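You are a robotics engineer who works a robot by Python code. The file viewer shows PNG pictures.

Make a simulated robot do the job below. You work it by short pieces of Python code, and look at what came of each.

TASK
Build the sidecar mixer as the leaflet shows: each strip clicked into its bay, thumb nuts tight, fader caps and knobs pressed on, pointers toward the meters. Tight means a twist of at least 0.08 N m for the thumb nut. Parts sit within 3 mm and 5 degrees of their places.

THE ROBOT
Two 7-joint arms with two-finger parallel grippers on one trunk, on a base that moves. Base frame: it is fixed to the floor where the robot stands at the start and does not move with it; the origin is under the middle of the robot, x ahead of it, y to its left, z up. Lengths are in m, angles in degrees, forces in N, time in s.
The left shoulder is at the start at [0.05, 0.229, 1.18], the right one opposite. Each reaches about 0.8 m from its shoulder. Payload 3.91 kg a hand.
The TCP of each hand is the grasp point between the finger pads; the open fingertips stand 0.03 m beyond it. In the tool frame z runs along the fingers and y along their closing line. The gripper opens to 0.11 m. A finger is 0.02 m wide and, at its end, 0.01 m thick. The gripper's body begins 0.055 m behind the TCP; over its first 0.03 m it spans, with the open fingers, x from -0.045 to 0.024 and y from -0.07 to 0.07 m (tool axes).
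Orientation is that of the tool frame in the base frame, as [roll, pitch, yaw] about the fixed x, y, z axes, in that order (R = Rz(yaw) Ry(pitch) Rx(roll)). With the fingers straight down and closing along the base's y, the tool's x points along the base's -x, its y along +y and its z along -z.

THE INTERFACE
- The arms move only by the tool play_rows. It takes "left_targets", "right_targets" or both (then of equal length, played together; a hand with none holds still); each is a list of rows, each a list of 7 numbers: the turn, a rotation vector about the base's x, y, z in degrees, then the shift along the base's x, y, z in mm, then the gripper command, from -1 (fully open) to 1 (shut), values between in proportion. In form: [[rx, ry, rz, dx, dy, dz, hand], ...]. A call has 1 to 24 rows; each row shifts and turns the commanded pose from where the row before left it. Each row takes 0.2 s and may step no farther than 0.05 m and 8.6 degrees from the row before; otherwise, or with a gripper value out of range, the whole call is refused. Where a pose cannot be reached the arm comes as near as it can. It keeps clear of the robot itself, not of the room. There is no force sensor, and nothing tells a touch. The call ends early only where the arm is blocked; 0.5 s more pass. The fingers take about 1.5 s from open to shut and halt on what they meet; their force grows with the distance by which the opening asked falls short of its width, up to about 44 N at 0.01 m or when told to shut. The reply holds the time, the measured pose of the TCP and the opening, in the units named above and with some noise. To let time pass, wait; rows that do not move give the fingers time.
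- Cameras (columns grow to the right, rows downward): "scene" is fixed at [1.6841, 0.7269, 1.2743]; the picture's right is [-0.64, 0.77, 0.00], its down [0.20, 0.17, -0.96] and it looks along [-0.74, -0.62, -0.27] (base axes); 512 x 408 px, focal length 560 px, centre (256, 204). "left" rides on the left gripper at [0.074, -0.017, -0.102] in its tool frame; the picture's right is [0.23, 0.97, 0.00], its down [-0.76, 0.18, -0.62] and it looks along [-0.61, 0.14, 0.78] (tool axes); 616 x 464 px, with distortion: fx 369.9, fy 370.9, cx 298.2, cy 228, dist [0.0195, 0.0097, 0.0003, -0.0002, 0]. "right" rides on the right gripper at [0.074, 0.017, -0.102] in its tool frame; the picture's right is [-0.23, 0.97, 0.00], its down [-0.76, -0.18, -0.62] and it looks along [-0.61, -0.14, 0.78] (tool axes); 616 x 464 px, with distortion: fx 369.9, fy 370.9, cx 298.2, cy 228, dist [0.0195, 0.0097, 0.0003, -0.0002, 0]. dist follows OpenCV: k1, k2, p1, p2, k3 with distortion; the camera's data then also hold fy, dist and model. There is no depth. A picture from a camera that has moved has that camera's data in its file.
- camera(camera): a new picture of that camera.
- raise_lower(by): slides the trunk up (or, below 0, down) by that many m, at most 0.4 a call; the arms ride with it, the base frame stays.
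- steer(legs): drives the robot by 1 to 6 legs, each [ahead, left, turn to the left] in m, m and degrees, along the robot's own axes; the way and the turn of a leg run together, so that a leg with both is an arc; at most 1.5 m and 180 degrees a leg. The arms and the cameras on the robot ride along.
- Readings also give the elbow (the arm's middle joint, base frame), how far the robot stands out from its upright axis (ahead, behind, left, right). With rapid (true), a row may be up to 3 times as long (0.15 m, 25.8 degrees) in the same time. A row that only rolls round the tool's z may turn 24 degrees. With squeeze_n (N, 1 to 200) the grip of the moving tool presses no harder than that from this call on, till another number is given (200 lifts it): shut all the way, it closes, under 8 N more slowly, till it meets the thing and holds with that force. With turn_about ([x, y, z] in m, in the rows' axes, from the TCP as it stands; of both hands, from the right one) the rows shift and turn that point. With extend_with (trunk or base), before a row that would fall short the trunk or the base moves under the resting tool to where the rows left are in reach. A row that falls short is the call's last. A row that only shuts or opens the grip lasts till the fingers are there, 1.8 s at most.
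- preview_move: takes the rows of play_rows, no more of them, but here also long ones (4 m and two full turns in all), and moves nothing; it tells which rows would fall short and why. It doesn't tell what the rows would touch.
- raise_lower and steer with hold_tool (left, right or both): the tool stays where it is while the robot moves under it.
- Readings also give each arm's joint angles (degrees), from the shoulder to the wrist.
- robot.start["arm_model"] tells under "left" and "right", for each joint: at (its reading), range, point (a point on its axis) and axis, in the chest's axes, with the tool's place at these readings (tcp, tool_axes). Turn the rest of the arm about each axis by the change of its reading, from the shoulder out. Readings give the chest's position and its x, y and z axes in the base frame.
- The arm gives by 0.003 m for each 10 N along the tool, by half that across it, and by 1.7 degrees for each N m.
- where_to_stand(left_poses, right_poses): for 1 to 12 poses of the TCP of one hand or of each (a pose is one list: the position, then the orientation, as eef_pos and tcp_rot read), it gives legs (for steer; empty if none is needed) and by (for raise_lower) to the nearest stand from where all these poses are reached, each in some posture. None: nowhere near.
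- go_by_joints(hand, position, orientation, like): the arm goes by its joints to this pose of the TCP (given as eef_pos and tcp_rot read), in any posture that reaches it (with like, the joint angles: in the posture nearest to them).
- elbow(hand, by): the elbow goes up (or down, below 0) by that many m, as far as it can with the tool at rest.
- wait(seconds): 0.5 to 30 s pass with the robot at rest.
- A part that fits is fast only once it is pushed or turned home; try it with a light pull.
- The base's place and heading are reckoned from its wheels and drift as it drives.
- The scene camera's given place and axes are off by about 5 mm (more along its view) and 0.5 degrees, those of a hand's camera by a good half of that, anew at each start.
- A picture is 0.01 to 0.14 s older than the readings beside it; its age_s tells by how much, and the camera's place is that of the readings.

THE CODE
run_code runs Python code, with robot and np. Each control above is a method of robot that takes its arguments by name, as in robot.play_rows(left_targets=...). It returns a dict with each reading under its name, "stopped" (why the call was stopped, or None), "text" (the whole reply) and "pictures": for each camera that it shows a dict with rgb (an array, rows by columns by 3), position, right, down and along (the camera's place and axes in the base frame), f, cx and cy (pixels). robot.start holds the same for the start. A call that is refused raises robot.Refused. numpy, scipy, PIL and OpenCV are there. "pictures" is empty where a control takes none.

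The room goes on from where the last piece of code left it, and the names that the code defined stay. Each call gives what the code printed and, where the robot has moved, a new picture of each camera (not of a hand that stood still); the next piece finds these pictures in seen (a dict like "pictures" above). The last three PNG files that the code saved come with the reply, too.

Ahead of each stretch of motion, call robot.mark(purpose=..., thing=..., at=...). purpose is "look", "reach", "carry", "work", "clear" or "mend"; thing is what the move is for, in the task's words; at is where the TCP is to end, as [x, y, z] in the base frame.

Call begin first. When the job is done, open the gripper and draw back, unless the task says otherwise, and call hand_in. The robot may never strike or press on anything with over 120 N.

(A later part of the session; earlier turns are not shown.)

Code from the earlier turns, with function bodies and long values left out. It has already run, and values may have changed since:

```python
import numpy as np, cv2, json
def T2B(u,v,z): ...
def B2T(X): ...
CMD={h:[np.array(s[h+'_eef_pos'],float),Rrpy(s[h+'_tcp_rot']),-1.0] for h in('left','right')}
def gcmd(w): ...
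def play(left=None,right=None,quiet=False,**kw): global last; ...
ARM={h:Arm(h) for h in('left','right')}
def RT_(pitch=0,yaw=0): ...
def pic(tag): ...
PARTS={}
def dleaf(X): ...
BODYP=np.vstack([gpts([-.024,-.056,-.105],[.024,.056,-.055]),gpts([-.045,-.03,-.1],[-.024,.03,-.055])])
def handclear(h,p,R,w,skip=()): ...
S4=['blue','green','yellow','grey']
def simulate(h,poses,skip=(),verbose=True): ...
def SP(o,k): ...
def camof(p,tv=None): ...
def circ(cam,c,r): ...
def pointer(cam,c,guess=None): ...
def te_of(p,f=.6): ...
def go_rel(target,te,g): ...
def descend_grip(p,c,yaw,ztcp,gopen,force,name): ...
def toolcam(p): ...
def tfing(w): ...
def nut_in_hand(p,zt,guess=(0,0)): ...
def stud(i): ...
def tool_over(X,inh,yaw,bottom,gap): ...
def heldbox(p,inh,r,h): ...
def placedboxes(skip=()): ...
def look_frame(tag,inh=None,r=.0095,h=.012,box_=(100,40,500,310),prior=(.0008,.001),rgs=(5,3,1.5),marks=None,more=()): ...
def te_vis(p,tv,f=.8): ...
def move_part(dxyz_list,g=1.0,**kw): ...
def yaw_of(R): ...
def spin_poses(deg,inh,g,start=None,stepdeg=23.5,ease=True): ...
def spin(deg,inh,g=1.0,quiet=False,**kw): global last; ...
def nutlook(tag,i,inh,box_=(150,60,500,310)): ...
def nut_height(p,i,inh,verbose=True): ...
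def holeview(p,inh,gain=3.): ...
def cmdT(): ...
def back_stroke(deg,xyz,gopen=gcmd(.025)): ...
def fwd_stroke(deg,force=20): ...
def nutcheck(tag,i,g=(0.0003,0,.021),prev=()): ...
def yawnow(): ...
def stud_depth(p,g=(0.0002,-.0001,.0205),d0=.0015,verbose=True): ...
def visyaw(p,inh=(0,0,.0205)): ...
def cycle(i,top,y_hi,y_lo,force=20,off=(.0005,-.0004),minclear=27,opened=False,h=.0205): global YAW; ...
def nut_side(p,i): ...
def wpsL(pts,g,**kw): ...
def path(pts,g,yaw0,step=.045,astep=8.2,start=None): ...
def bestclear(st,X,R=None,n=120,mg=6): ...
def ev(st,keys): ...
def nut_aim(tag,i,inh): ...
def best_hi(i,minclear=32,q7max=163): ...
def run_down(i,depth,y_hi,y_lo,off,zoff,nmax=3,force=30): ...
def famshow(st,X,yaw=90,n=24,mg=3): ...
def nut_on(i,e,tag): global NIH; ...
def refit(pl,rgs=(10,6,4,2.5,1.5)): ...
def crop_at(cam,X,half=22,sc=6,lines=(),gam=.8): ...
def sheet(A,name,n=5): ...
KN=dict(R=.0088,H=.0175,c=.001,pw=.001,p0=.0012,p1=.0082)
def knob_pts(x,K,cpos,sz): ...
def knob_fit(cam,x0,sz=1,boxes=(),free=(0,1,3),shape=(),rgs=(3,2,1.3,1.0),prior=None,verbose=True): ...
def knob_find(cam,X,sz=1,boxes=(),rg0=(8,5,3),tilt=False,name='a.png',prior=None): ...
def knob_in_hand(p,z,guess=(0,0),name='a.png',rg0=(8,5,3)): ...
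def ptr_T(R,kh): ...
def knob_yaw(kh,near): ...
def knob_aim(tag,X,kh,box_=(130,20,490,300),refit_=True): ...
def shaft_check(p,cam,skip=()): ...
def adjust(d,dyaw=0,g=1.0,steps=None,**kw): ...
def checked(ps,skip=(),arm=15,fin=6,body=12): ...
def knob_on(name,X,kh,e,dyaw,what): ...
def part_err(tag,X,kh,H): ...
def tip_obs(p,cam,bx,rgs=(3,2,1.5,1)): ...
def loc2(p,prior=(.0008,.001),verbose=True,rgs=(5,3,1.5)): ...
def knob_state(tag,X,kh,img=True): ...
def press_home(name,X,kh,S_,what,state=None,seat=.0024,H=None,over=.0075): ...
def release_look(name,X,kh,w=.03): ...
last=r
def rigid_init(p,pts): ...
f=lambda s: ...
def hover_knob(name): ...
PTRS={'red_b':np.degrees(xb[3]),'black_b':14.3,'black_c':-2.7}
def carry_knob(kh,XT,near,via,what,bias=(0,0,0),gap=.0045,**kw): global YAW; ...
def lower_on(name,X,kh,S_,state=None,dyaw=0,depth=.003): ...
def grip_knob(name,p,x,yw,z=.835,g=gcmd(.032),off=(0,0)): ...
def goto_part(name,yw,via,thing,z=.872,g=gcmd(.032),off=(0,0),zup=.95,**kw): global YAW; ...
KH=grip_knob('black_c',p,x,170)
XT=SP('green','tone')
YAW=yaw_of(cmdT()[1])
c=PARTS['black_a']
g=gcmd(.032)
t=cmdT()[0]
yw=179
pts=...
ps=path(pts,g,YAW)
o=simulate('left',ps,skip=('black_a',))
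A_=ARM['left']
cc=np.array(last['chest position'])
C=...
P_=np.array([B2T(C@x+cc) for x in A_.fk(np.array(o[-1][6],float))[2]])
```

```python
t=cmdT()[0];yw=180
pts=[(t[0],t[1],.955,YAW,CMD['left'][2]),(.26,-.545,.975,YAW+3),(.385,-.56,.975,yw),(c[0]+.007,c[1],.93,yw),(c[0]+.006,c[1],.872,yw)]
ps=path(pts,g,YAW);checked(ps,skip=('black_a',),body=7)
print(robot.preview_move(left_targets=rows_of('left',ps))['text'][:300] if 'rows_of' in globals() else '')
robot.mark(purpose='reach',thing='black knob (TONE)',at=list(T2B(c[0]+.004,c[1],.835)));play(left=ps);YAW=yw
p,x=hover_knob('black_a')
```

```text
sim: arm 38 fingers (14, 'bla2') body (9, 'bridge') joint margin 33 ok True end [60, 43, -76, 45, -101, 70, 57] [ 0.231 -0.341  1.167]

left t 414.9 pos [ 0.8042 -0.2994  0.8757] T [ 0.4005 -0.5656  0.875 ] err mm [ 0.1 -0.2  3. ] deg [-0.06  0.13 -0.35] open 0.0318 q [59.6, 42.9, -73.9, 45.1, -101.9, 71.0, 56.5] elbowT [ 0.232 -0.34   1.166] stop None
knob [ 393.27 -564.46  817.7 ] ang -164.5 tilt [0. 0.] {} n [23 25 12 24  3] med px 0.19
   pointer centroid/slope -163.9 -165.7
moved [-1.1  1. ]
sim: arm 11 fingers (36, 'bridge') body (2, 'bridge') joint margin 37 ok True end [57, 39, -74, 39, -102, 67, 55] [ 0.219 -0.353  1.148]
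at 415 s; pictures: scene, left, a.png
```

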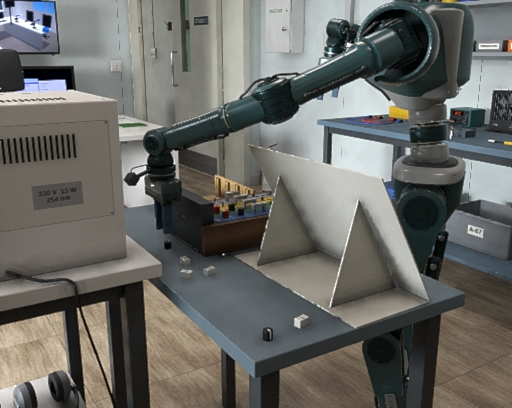

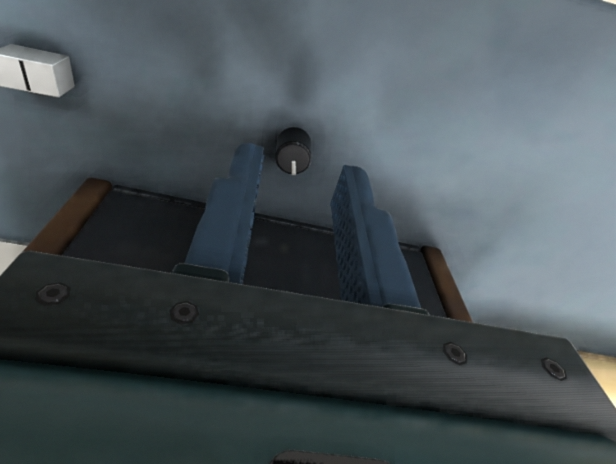

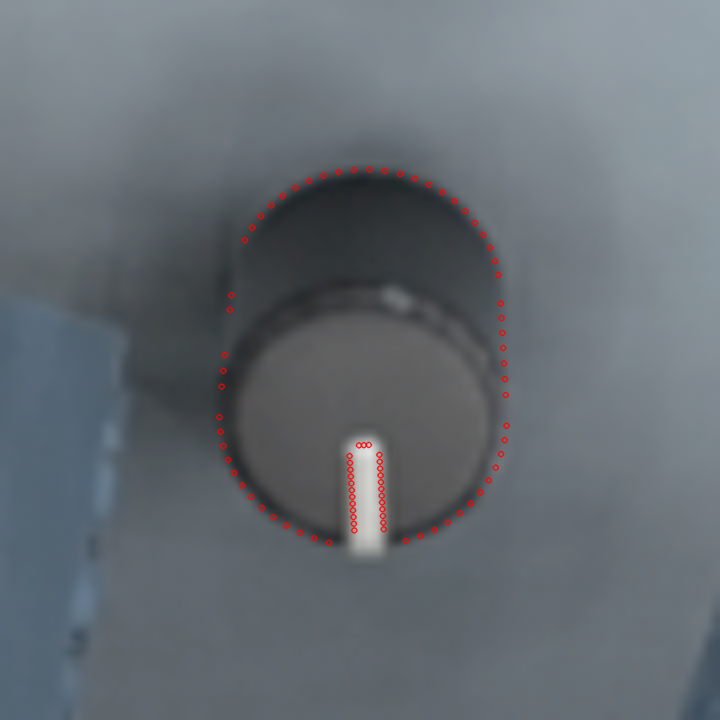

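```python
KH=grip_knob('black_a',p,x,180,z=.8355,off=(.0045,0));print(KH)
XT=SP('yellow','tone');Y2=knob_yaw(KH,0);print('Y2',Y2)
t,R=tool_over(XT,KH[:3],Y2,KH[2]+KN['H'],-.0117);print(handclear('left',t,R,.018),handclear('left',t,R,.028))
```

```text
sim: arm 10 fingers (40, 'bridge') body (7, 'bridge') joint margin 34 ok True end [57, 38, -74, 36, -101, 66, 53] [ 0.217 -0.359  1.147]
left t 416.8 pos [ 0.8012 -0.2978  0.8344] T [ 0.3971 -0.5651  0.8337] err mm [-0.8 -0.5  0.5] deg [-0.06  0.13 -0.35] open 0.0168 q [56.8, 38.3, -73.9, 37.0, -101.5, 66.4, 52.9] elbowT [ 0.217 -0.358  1.147] stop None
knob [-3.17 -0.19 16.64] ang 165.5 tilt [0. 0.] {} n [16 17  4 24  3] med px 0.18
   pointer centroid/slope 163.8 165.9
knob [-3.13 -0.29 16.64] ang 164.5 tilt [-1.  -0.1] {} n [17 15  2 24  3] med px 0.18
pointer in T -166.1 on table -164.5
[-0.0032 -0.0002  0.0166  2.8924  0.      0.    ]
Y2 -15.422804708021959
((10, 'bla2'), (55, 'bridge')) ((7, 'bla2'), (55, 'bridge'))
at 417 s; pictures: scene, left, c.png
```

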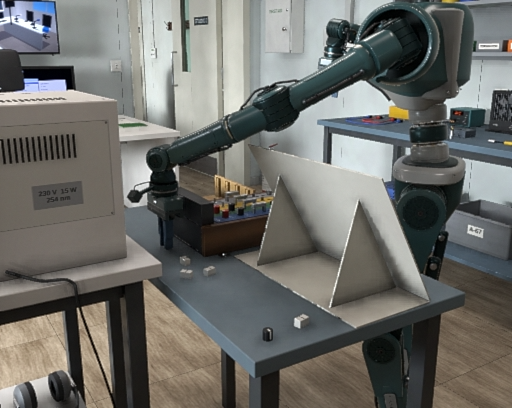

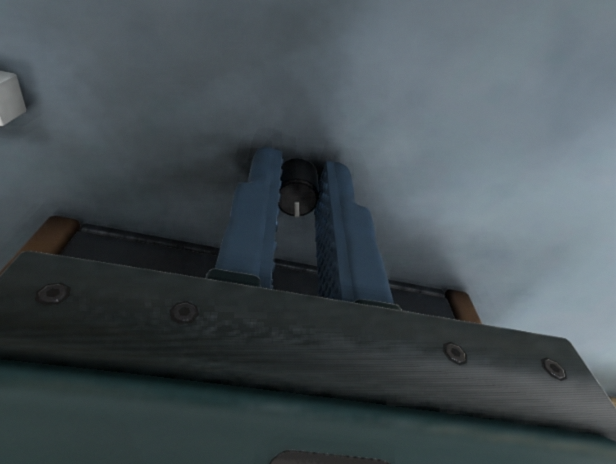

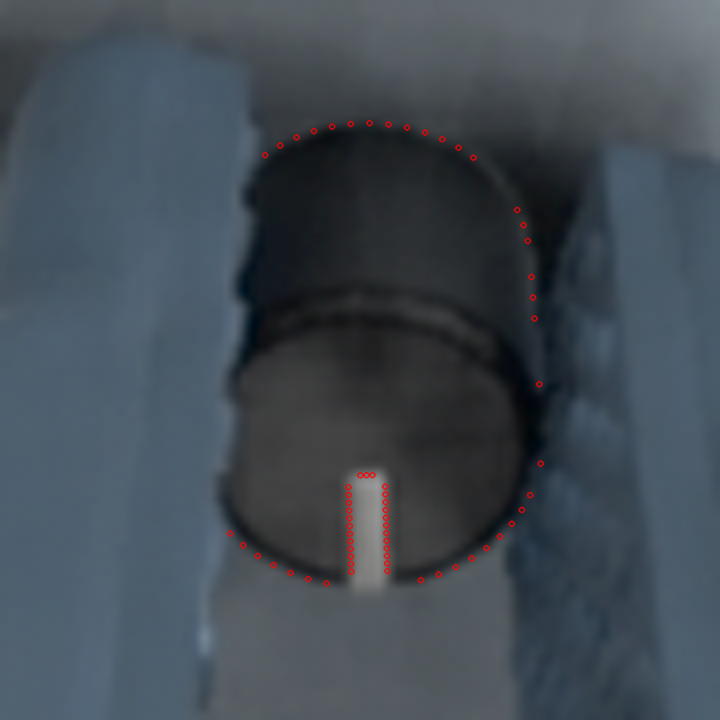

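```python
KH[0]-=.0002;KH[2]+=.0004
c0=cmdT()[0]
carry_knob(KH,XT,0,[(c0[0]+.002,c0[1],.892,0),(c0[0]-.004,c0[1],.95,.17),(.375,-.567,.985,.33),(.30,-.577,.992,.66),(.235,-.586,.975,.95)],'black knob (TONE) to the yellow strip',gap=.004,arm=8,body=5,fin=5)
S_=knob_state('bla3 hover',XT,KH)
```

```text
yaw -15.422804708021959 27
sim: arm 25 fingers (18, 'handles') body (7, 'bridge') joint margin 32 ok True end [65, 53, -86, 95, -107, 76, -96] [ 0.247 -0.297  1.197]
left t 423.2 pos [ 0.6287 -0.261   0.9279] T [ 0.2221 -0.5869  0.9272] err mm [ 0.5 -1.7 -0.1] deg [-0.08  0.06 -0.13] open 0.0168 q [65.6, 53.1, -86.9, 94.8, -106.4, 75.0, -96.3] elbowT [ 0.249 -0.297  1.2  ] stop None
bla3 hover e [ 0.49 -0.33  4.01] | if on axis: above plate 18.90 in hand [-2.93 -0.22 16.27] | seen at [-3.43 -0.11 17.04] tcp 53.17 ptr -1.1 vis-cmd [ 0.44 -0.19  0.   -0.32  0.05 -0.19]
at 423 s; pictures: scene, left, a.png
```

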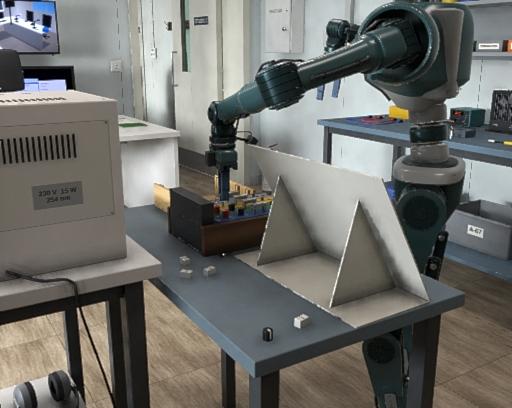

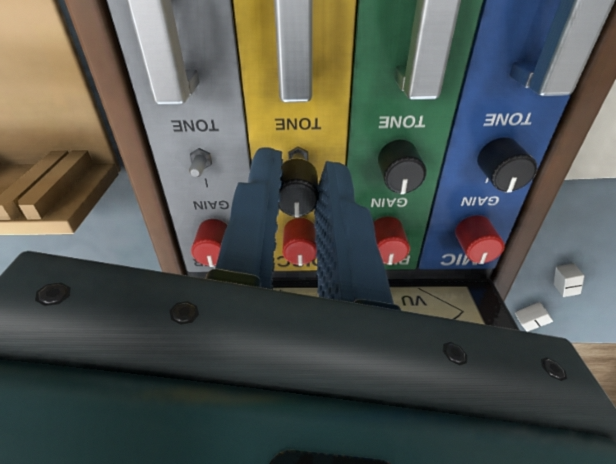

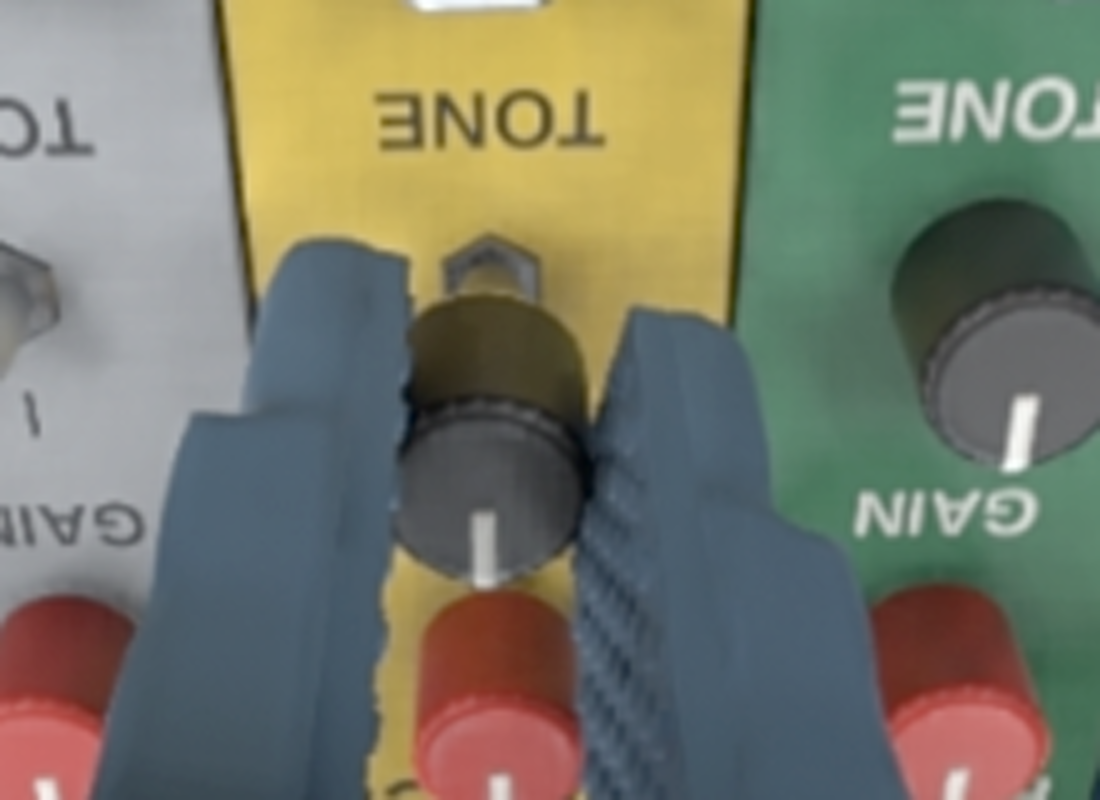

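```python
S_['e']=S_['e']+[.0002,-.0002,0]
S_=lower_on('bla3',XT,KH,S_,dyaw=.8)
```

```text
bla3 on e [ 0.58 -0.07 -2.26] | if on axis: above plate 12.74 in hand [-2.95 -0.18 16.16] | seen at [-3.52 -0.06 17.04] tcp 46.90 ptr -0.3 vis-cmd [ 0.96 -0.47  0.74 -0.27  0.04 -0.1 ]
ON
at 424 s; pictures: scene, left, a.png
```

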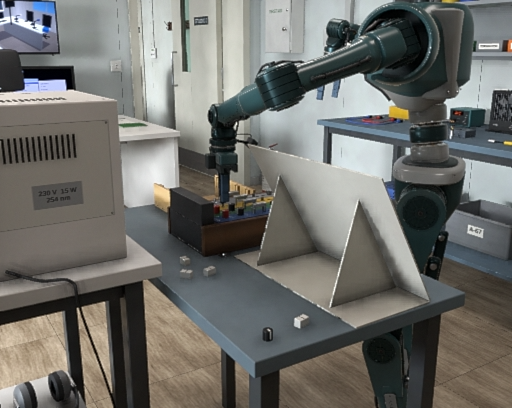

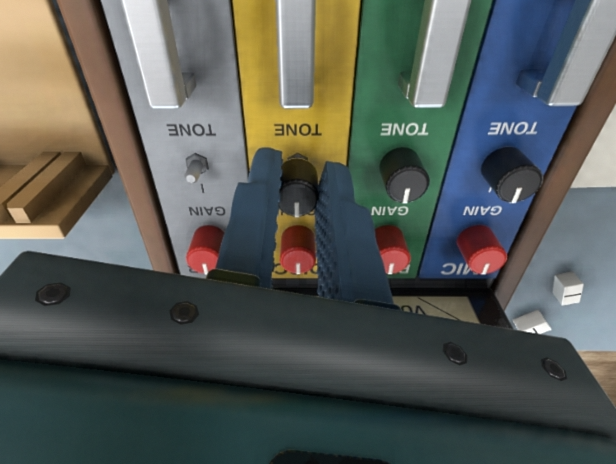

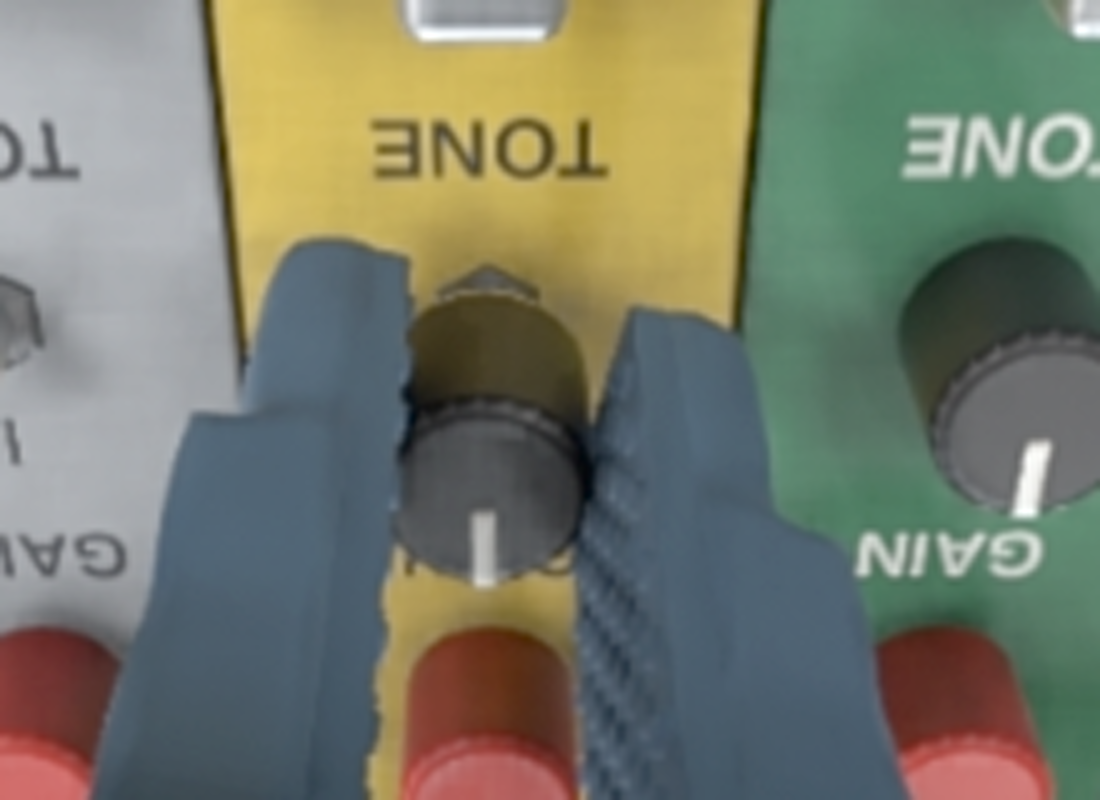

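```python
r_=press_home('bla3',XT,KH,S_,'black knob (TONE) of the yellow strip')
```

```text
bla3 pressed e [  0.27  -0.22 -12.06] | if on axis: above plate 2.39 in hand [-3.2  -0.2  16.72] | seen at [-3.4  -0.15 17.04] tcp 37.09 ptr -0.4 vis-cmd [ 0.87 -0.57  7.9  -0.29 -0.21 -0.13]
bla3 pulled e [  0.25   0.05 -11.75] | if on axis: above plate 2.73 in hand [-3.16 -0.19 16.69] | seen at [-3.39 -0.14 17.04] tcp 37.41 ptr -0.4 vis-cmd [ 0.96 -0.43 -1.04 -0.09 -0.06 -0.22]
HOME
at 425 s; pictures: scene, left, a.png
```

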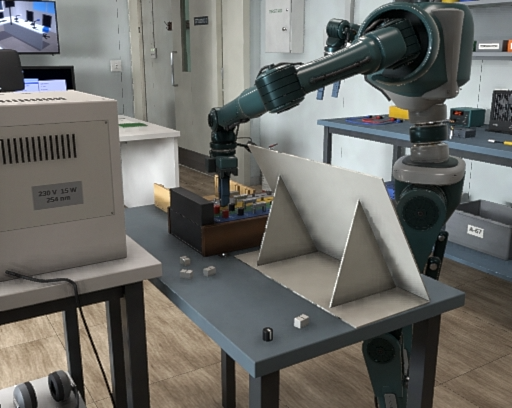

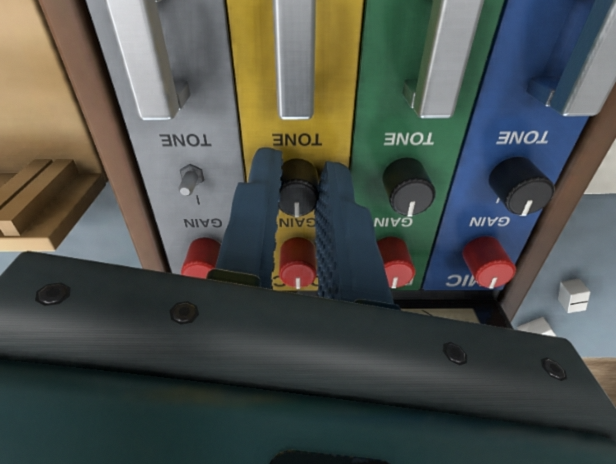

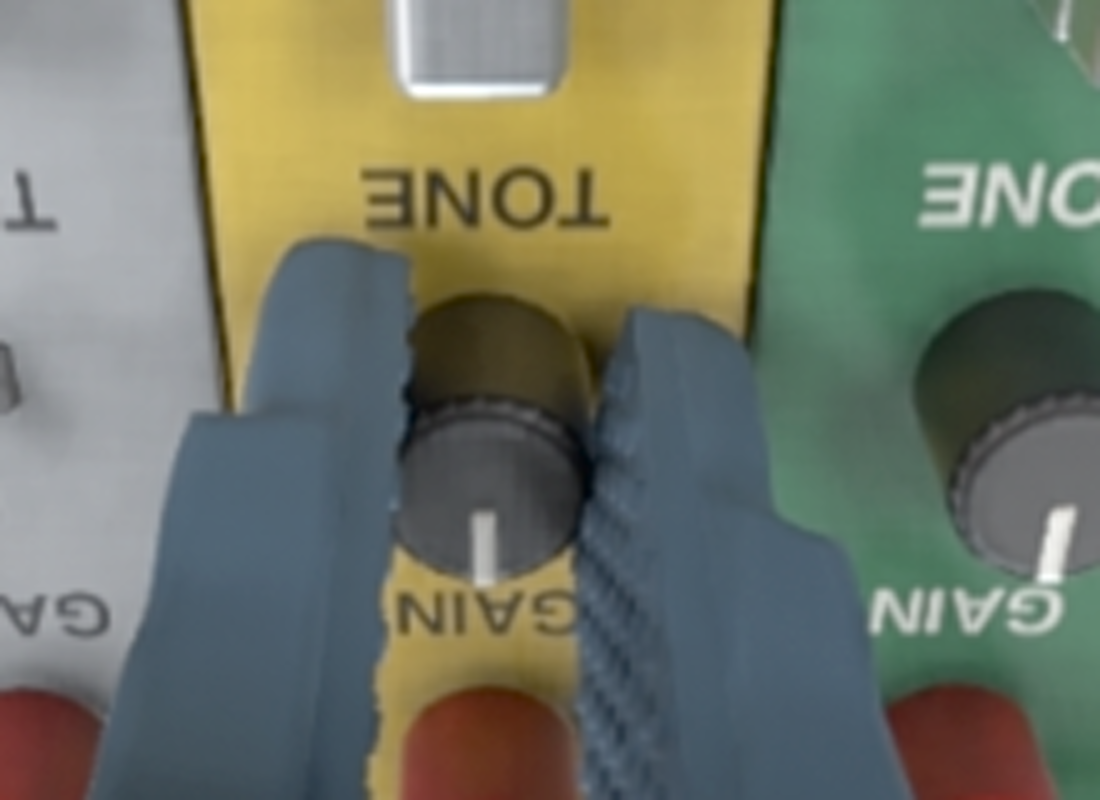

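```python
robot.mark(purpose='clear',thing='black knob (TONE) of the yellow strip',at=list(CMD['left'][0]))
release_look('bla3',XT,KH,w=.027)
YAW=yaw_of(cmdT()[1]);print('YAW',YAW)
c=PARTS['black_d'];g=gcmd(.032);t=cmdT()[0]
via=[(.25,-.575,.985,0.08),(.32,-.55,.995,.25),(.39,-.45,.99,.55),(.43,-.25,.95,.95)]
for yw in (75,90):
    pts=[(t[0],t[1],.95,YAW,CMD['left'][2])]+[(*v[:3],YAW+(yw-YAW)*v[3]) for v in via]+[(c[0],c[1],.90,yw),(c[0],c[1],.872,yw),(c[0],c[1],.835,yw)]
    ps=path(pts,g,YAW);o=simulate('left',ps,skip=('black_d',))
    for x in o: print(x)
```

```text
knob [ 224.48 -586.46  894.7 ] ang -1.8 tilt [0. 0.] {} n [25 24 14 24  3] med px 0.09
   pointer centroid/slope -2.3 -1.5
knob [ 224.58 -586.5   894.7 ] ang -1.3 tilt [0.4 0.6] {} n [25 25 14 24  3] med px 0.08
bla3 off axis [0.15 0.12] pointer off -0.4
YAW -14.62280470802197
sim: arm 57 fingers (10, 'bla3') body (72, 'leaflet') joint margin 28 ok True end [38, 79, -119, 36, -14, 46, -124] [ 0.22  -0.14   1.219]
(0, True, 59, (10, 'bla3'), (74, 'bridge'), 39, [66, 53, -86, 96, -106, 76, -95], array([ 0.249, -0.296,  1.203]))
(1, True, 83, (46, 'bla3'), (91, 'leaflet'), 35, [69, 56, -84, 97, -103, 80, -94], array([ 0.253, -0.284,  1.218]))
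(2, True, 96, (43, 'bridge'), (82, 'leaflet'), 34, [71, 59, -83, 94, -101, 81, -92], array([ 0.255, -0.271,  1.227]))
(3, True, 104, (38, 'bridge'), (80, 'leaflet'), 34, [71, 61, -82, 89, -99, 81, -91], array([ 0.255, -0.262,  1.231]))
(4, True, 111, (39, 'bridge'), (74, 'leaflet'), 34, [71, 64, -81, 87, -98, 81, -89], array([ 0.255, -0.245,  1.235]))
(5, True, 116, (37, 'bridge'), (72, 'leaflet'), 35, [70, 68, -81, 86, -97, 80, -85], array([ 0.252, -0.224,  1.239]))
(6, True, 122, (39, 'bridge'), (81, 'leaflet'), 37, [69, 72, -81, 84, -96, 78, -83], array([ 0.249, -0.206,  1.244]))
(7, True, 113, (58, 'bridge'), (94, 'leaflet'), 38, [67, 75, -81, 83, -94, 77, -80], array([ 0.244, -0.186,  1.249]))
(8, True, 106, (84, 'bridge'), (86, 'uv'), 42, [65, 81, -81, 84, -92, 73, -77], array([ 0.236, -0.16 ,  1.256]))
(9, True, 109, (108, 'bench'), (87, 'uv'), 45, [62, 85, -82, 83, -90, 70, -74], array([ 0.227, -0.139,  1.264]))
(10, True, 124, (98, 'bench'), (104, 'uv'), 49, [60, 89, -84, 82, -87, 66, -73], array([ 0.218, -0.122,  1.273]))
(11, True, 123, (101, 'bench'), (119, 'leaflet'), 52, [58, 92, -86, 79, -83, 63, -72], array([ 0.211, -0.11 ,  1.28 ]))
(12, True, 121, (121, 'bench'), (125, 'leaflet'), 53, [56, 94, -89, 76, -78, 59, -75], array([ 0.205, -0.1  ,  1.286]))
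(13, True, 117, (132, 'cap_d'), (127, 'leaflet'), 51, [54, 96, -92, 72, -72, 55, -82], array([ 0.2  , -0.094,  1.29 ]))
(14, True, 112, (101, 'cap_d'), (131, 'leaflet'), 50, [52, 97, -97, 67, -65, 52, -90], array([ 0.198, -0.091,  1.292]))
(15, True, 106, (79, 'cap_d'), (136, 'leaflet'), 44, [50, 96, -103, 61, -54, 49, -100], array([ 0.199, -0.092,  1.288]))
(16, True, 99, (66, 'cap_d'), (135, 'rib1'), 37, [49, 93, -110, 52, -40, 48, -112], array([ 0.204, -0.099,  1.278]))
(17, True, 73, (38, 'cap_d'), (98, 'cap_d'), 29, [44, 84, -118, 42, -23, 46, -120], array([ 0.218, -0.126,  1.243]))
(18, True, 57, (30, 'cap_d'), (76, 'cap_d'), 28, [38, 79, -119, 36, -14, 46, -124], array([ 0.22 , -0.14 ,  1.219]))
sim: arm 57 fingers (11, 'bla3') body (71, 'leaflet') joint margin 29 ok True end [38, 79, -118, 36, -14, 46, -109] [ 0.22  -0.14   1.219]
(0, True, 59, (11, 'bla3'), (75, 'bridge'), 39, [66, 53, -86, 96, -106, 76, -95], array([ 0.249, -0.296,  1.203]))
(1, True, 84, (47, 'bla3'), (91, 'leaflet'), 35, [69, 56, -84, 97, -103, 80, -93], array([ 0.253, -0.284,  1.219]))
(2, True, 96, (44, 'bridge'), (83, 'leaflet'), 34, [71, 59, -83, 94, -101, 81, -90], array([ 0.255, -0.272,  1.227]))
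(3, True, 103, (37, 'bridge'), (80, 'leaflet'), 34, [71, 61, -82, 90, -99, 81, -88], array([ 0.255, -0.263,  1.23 ]))
(4, True, 109, (39, 'bridge'), (77, 'leaflet'), 34, [71, 63, -81, 87, -98, 81, -85], array([ 0.255, -0.252,  1.234]))
(5, True, 114, (38, 'bridge'), (71, 'leaflet'), 35, [70, 67, -81, 86, -97, 80, -81], array([ 0.253, -0.232,  1.237]))
(6, True, 119, (36, 'bridge'), (73, 'leaflet'), 36, [69, 70, -81, 85, -96, 79, -77], array([ 0.251, -0.215,  1.241]))
(7, True, 123, (42, 'bridge'), (82, 'leaflet'), 37, [68, 73, -80, 84, -95, 78, -74], array([ 0.248, -0.2  ,  1.245]))
(8, True, 111, (62, 'bridge'), (91, 'leaflet'), 39, [66, 77, -81, 83, -94, 76, -70], array([ 0.243, -0.18 ,  1.25 ]))
(9, True, 105, (92, 'bridge'), (82, 'uv'), 42, [64, 81, -81, 84, -92, 73, -66], array([ 0.235, -0.157,  1.257]))
(10, True, 110, (106, 'bench'), (92, 'uv'), 45, [62, 86, -82, 83, -90, 70, -63], array([ 0.226, -0.137,  1.265]))
(11, True, 124, (99, 'bench'), (101, 'uv'), 49, [60, 89, -84, 82, -87, 66, -60], array([ 0.218, -0.122,  1.273]))
(12, True, 123, (101, 'bench'), (105, 'uv'), 52, [58, 92, -86, 79, -83, 63, -59], array([ 0.211, -0.11 ,  1.279]))
(13, True, 122, (121, 'bench'), (119, 'uv'), 53, [56, 94, -88, 76, -79, 59, -60], array([ 0.205, -0.101,  1.285]))
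(14, True, 118, (139, 'cap_d'), (130, 'leaflet'), 51, [53, 96, -92, 73, -73, 55, -67], array([ 0.2  , -0.094,  1.29 ]))
(15, True, 112, (105, 'cap_d'), (134, 'leaflet'), 50, [52, 97, -96, 68, -65, 52, -75], array([ 0.198, -0.091,  1.292]))
(16, True, 107, (79, 'cap_d'), (139, 'leaflet'), 45, [50, 96, -102, 61, -55, 49, -84], array([ 0.199, -0.092,  1.288]))
(17, True, 100, (67, 'cap_d'), (139, 'rib1'), 37, [49, 93, -110, 52, -40, 48, -96], array([ 0.204, -0.099,  1.278]))
(18, True, 74, (39, 'cap_d'), (98, 'cap_d'), 30, [44, 85, -117, 43, -23, 46, -105], array([ 0.218, -0.126,  1.243]))
(19, True, 57, (31, 'cap_d'), (76, 'cap_d'), 29, [38, 79, -118, 36, -14, 46, -109], array([ 0.22 , -0.14 ,  1.219]))
at 426 s; pictures: scene, left, b.png
```

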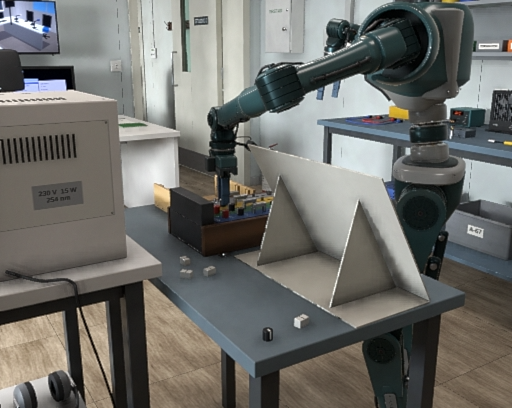

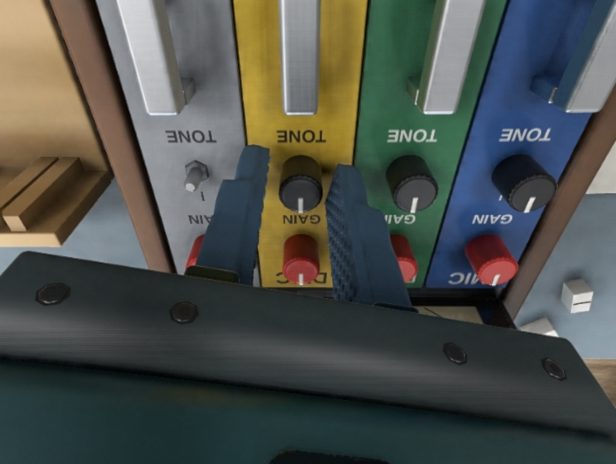

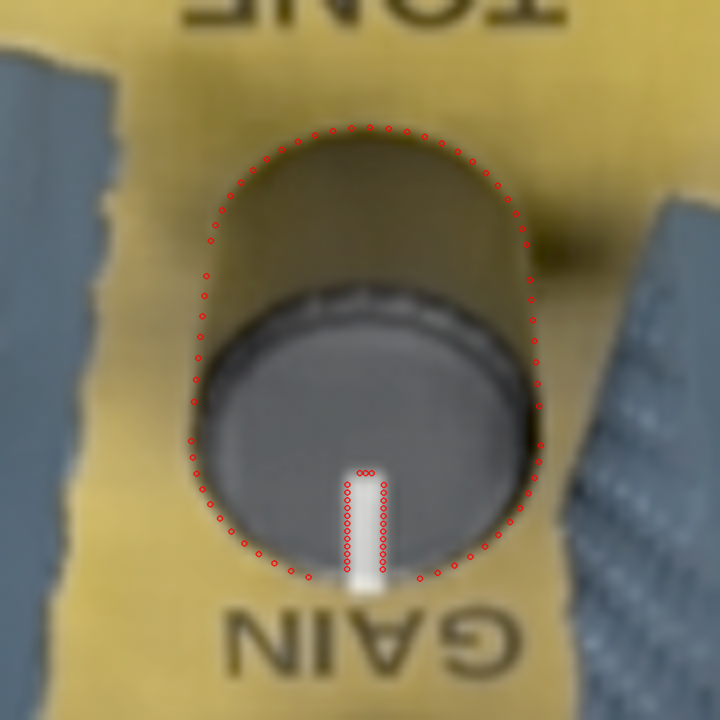

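```python
goto_part('black_d',85,via,'black knob (TONE)',skip=('black_d',))
p,x=hover_knob('black_d')
```

```text
19 rows
sim: arm 59 fingers (10, 'bla3') body (71, 'leaflet') joint margin 32 ok True end [46, 88, -115, 46, -30, 46, -107] [ 0.214 -0.116  1.257]
at grip (20, True, 56, (30, 'cap_d'), (76, 'cap_d'), 30, [38, 79, -117, 36, -14, 46, -114], array([ 0.22 , -0.14 ,  1.218]))
left t 430.4 pos [1.0023 0.1668 0.8754] T [ 0.4348 -0.0602  0.8747] err mm [-1.3 -0.3  2.7] deg [-0.08 -0.18 -0.35] open 0.0324 q [42.3, 89.7, -109.0, 48.2, -32.8, 46.4, -105.5] elbowT [ 0.212 -0.113  1.261] stop None
knob [436.94 -59.6  817.7 ] ang 88.5 tilt [0. 0.] {} n [25 25 12 24  3] med px 0.10
   pointer centroid/slope 88.0 88.3
moved [ 1.1 -0.1]
sim: arm 55 fingers (31, 'cap_d') body (76, 'cap_d') joint margin 35 ok True end [35, 80, -111, 37, -19, 47, -112] [ 0.218 -0.135  1.217]
at 430 s; pictures: scene, left, a.png
```

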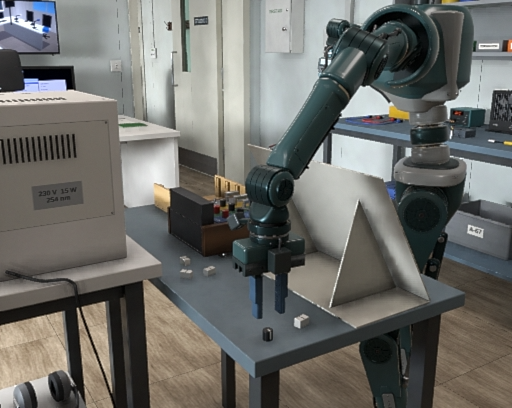

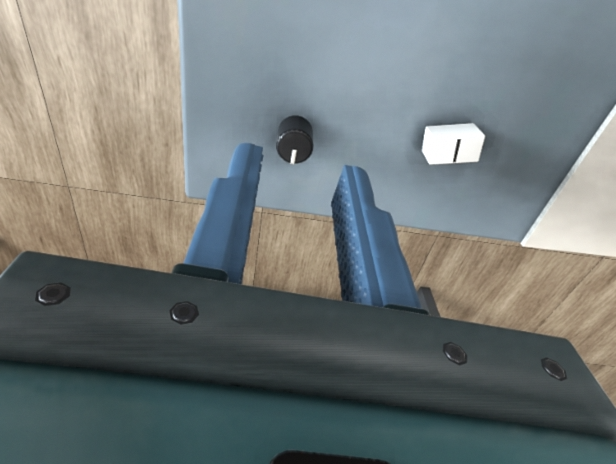

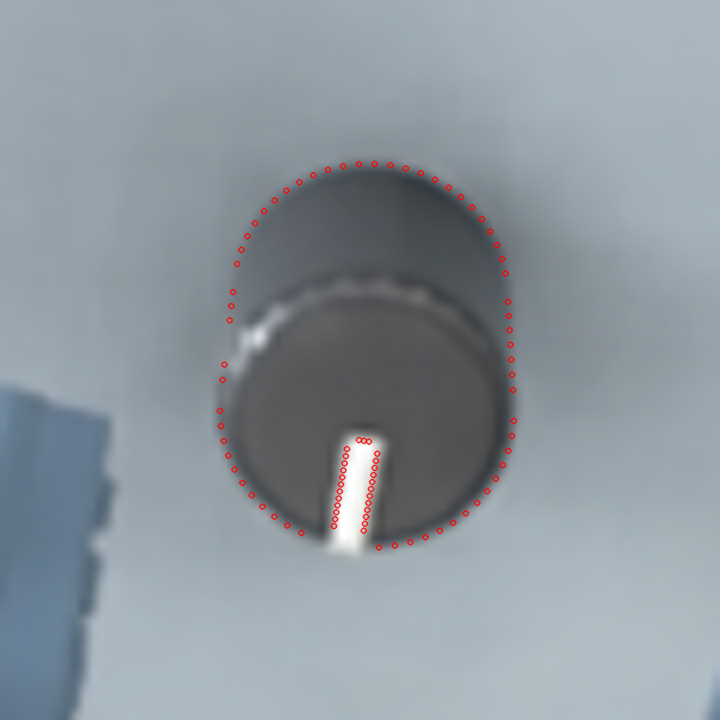

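```python
KH=grip_knob('black_d',p,x,85,z=.8355);print(KH)
XT=SP(S4[3],'tone');Y2=knob_yaw(KH,0);print(S4,'Y2',Y2)
t,R=tool_over(XT,KH[:3],Y2,KH[2]+KN['H'],-.0117);print(handclear('left',t,R,.018),handclear('left',t,R,.028))
```

```text
sim: arm 54 fingers (31, 'cap_d') body (75, 'cap_d') joint margin 34 ok True end [35, 80, -112, 36, -18, 47, -113] [ 0.218 -0.136  1.214]
left t 432.2 pos [1.0035 0.166  0.8353] T [ 0.4361 -0.0606  0.8346] err mm [-2.  -0.9  1.2] deg [-0.08 -0.18 -0.35] open 0.0167 q [34.5, 80.9, -110.5, 37.8, -19.8, 46.0, -112.3] elbowT [ 0.218 -0.133  1.217] stop None
knob [-2.12 -0.06 17.54] ang 176.7 tilt [0. 0.] {} n [20 16  4 24  3] med px 0.09
   pointer centroid/slope 177.5 177.0
knob [-2.17 -0.14 17.54] ang 175.7 tilt [-0.6  0.3] {} n [19 16  4 24  3] med px 0.08
pointer in T 87.8 on table 88.5
[-0.0021 -0.0001  0.0175  3.0861  0.      0.    ]
['blue', 'green', 'yellow', 'grey'] Y2 -4.320441346463725
((11, 'bla3'), (58, 'bridge')) ((8, 'bla3'), (58, 'bridge'))
at 432 s; pictures: scene, left, c.png
```

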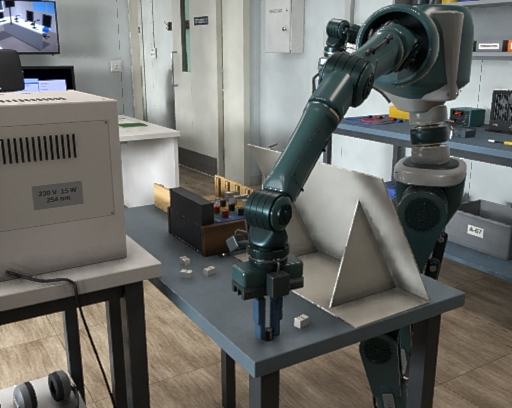

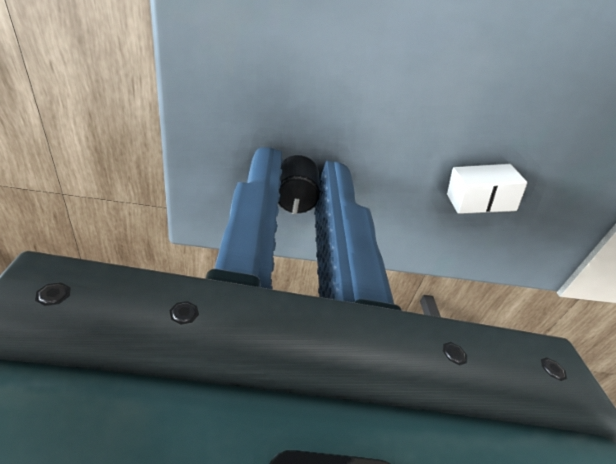

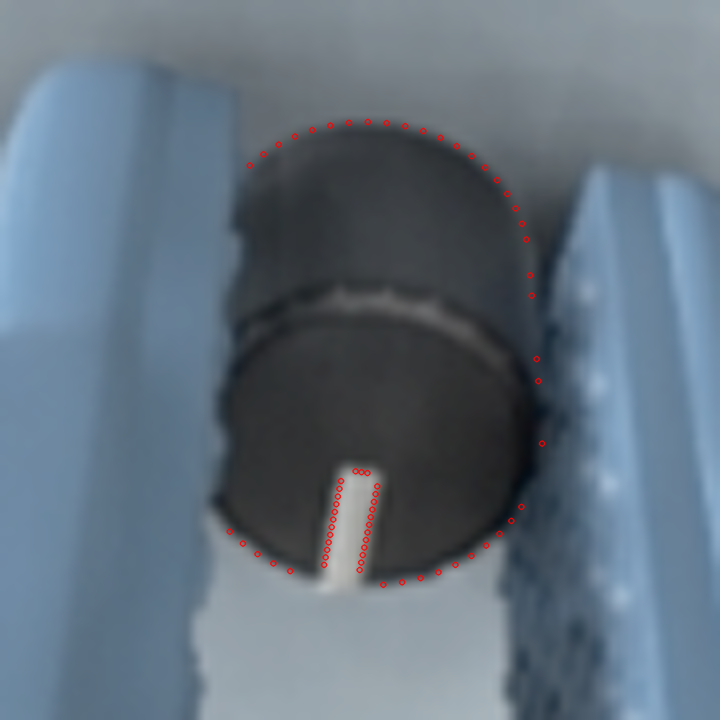

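```python
KH[0]+=.0003;KH[2]-=.0005
carry_knob(KH,XT,0,[(.43,-.24,.945,0),(.385,-.45,.99,.4),(.31,-.56,.995,.8),(.235,-.625,.975,1)],'black knob (TONE) to the grey strip',gap=.004)
S_=knob_state('bla4 hover',XT,KH)
def zfree(tag,kh):
    q=pic(tag);x,K,uv=knob_fit(toolcam(q),kh.copy(),-1,tfing(q['w']),free=(0,1,2),rgs=(3,2,1.3,1),verbose=False,noptr=True);return (x[:3]*1000).round(2)
for tag,kh,tr in [('bla3 hover',np.array([-.0034,-.0002,.017,2.89,0,0]),16.72),('bla3 on',np.array([-.0034,-.0002,.017,2.89,0,0]),16.72),('bla2 hover2',np.array([-.003,-.0001,.0203,-.138,0,0]),20.38),('bla4 hover',KH,None)]:
    try: print(tag,zfree(tag,kh),tr)
    except Exception as ex: print(tag,repr(ex))
```

```text
yaw -4.320441346463725 19
sim: arm 60 fingers (21, 'handles') body (67, 'leaflet') joint margin 33 ok True end [68, 45, -86, 85, -105, 77, -87] [ 0.24  -0.341  1.191]
left t 436.5 pos [ 0.6128 -0.3076  0.9305] T [ 0.2224 -0.6361  0.9298] err mm [-0.5 -3.7  2.5] deg [-0.32  0.03  0.17] open 0.0167 q [66.4, 44.6, -84.1, 85.2, -105.9, 77.7, -87.2] elbowT [ 0.238 -0.342  1.186] stop None
bla4 hover e [ 1.25 -3.16  5.63] | if on axis: above plate 21.08 in hand [-1.   -0.29 15.72] | seen at [-1.85 -0.1  17.04] tcp 54.80 ptr 1.4 vis-cmd [ 1.33 -2.9   1.63 -0.36  0.17  0.16]
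bla3 hover [-3.86  0.03 17.7 ] 16.72
bla3 on [-4.02  0.09 17.86] 16.72
bla2 hover2 [-3.19 -0.05 20.64] 20.38
bla4 hover [-1.83 -0.1  17.02] None
at 436 s; pictures: scene, left, a.png
```

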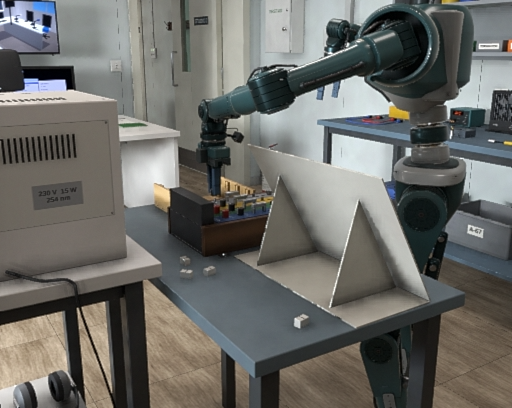

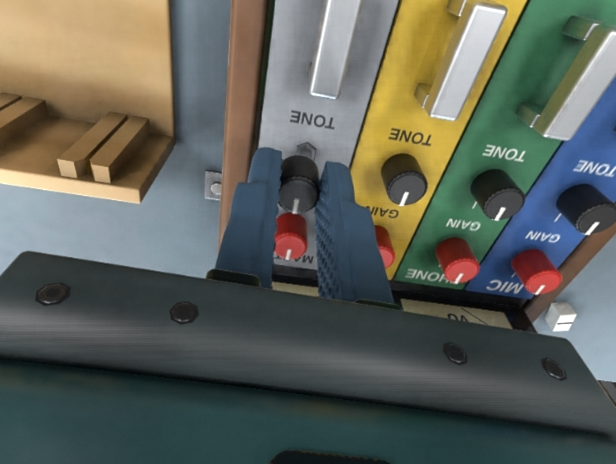

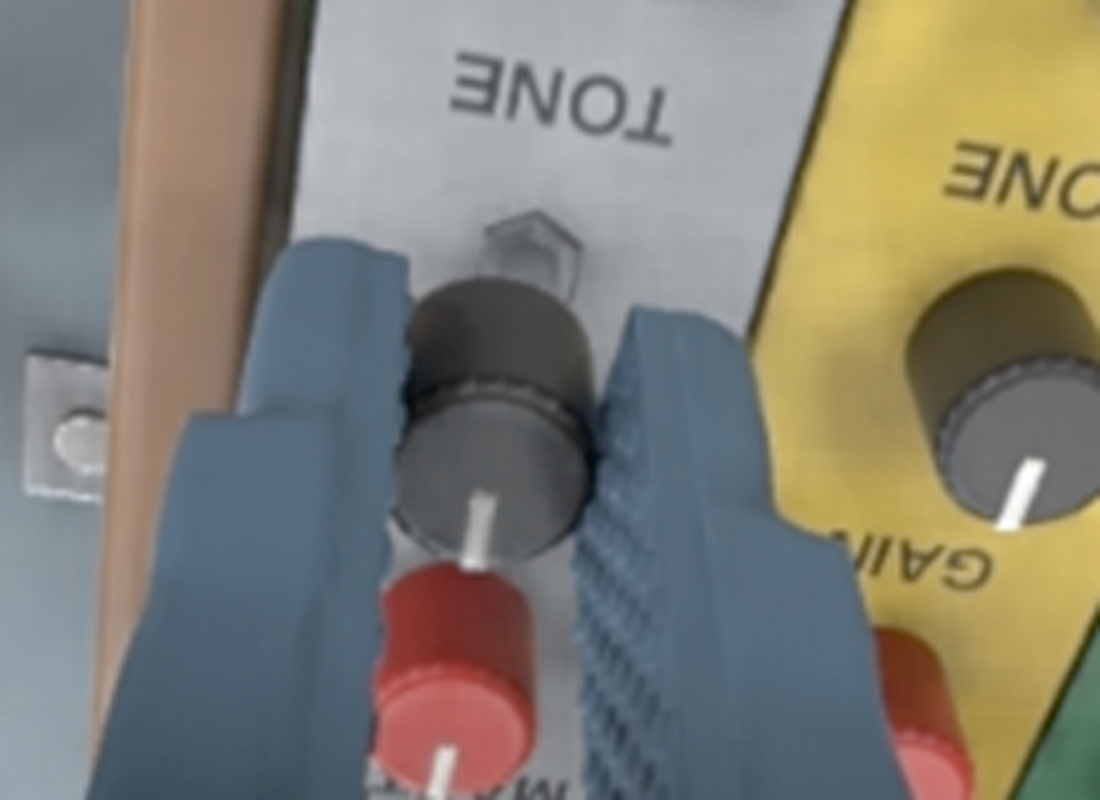

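```python
KH[0]=-.00145;KH[2]=.0164
e=np.array([.00085,-.0032,.0063])
adjust((-e[0]*.75,-e[1]*.75,-(e[2]-.002)),dyaw=-.9,quiet=True)
S_=knob_state('bla4 hover2',XT,KH)
```

```text
bla4 hover2 e [-0.63 -0.47  2.16] | if on axis: above plate 15.31 in hand [-2.07 -0.08 17.38] | seen at [-1.44 -0.22 16.4 ] tcp 50.68 ptr 0.2 vis-cmd [ 0.45 -2.45  1.82 -0.46  0.08  0.05]
at 437 s; pictures: scene, left, a.png
```

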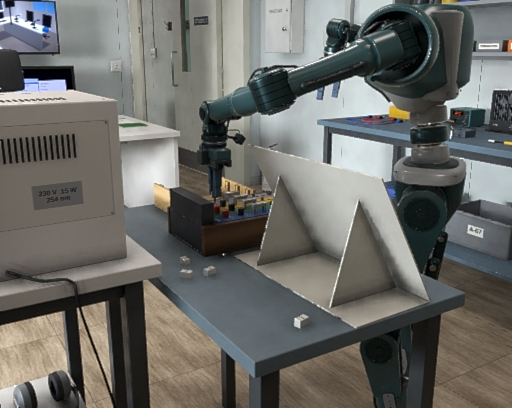

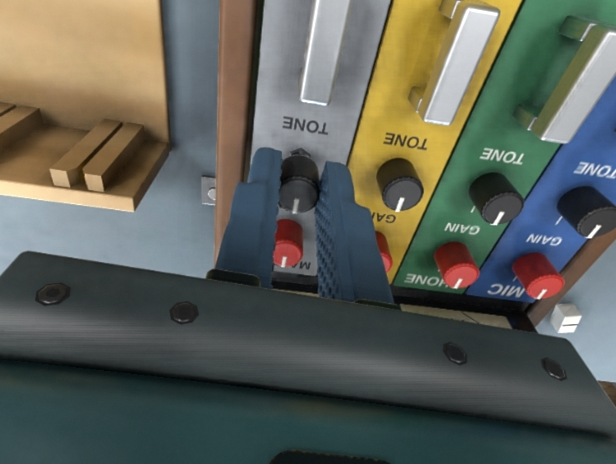

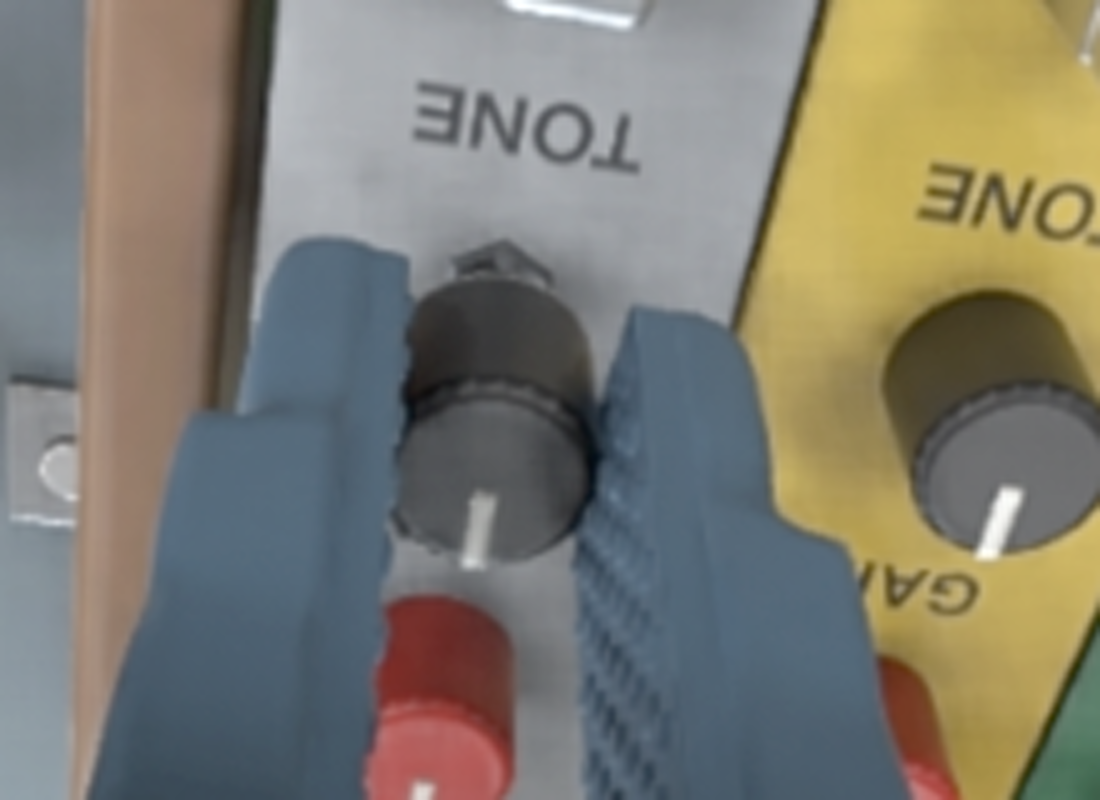

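```python
S_['e']=S_['e']+[.0002,0,0]
S_=lower_on('bla4',XT,KH,S_,depth=.0033)
```

```text
bla4 on e [ 0.35  0.32 -3.43] | if on axis: above plate 11.35 in hand [-1.17 -0.33 15.74] | seen at [-1.59 -0.23 16.4 ] tcp 45.10 ptr 0.3 vis-cmd [ 0.94 -2.03  1.69 -0.43  0.08  0.06]
ON
at 438 s; pictures: scene, left, a.png
```

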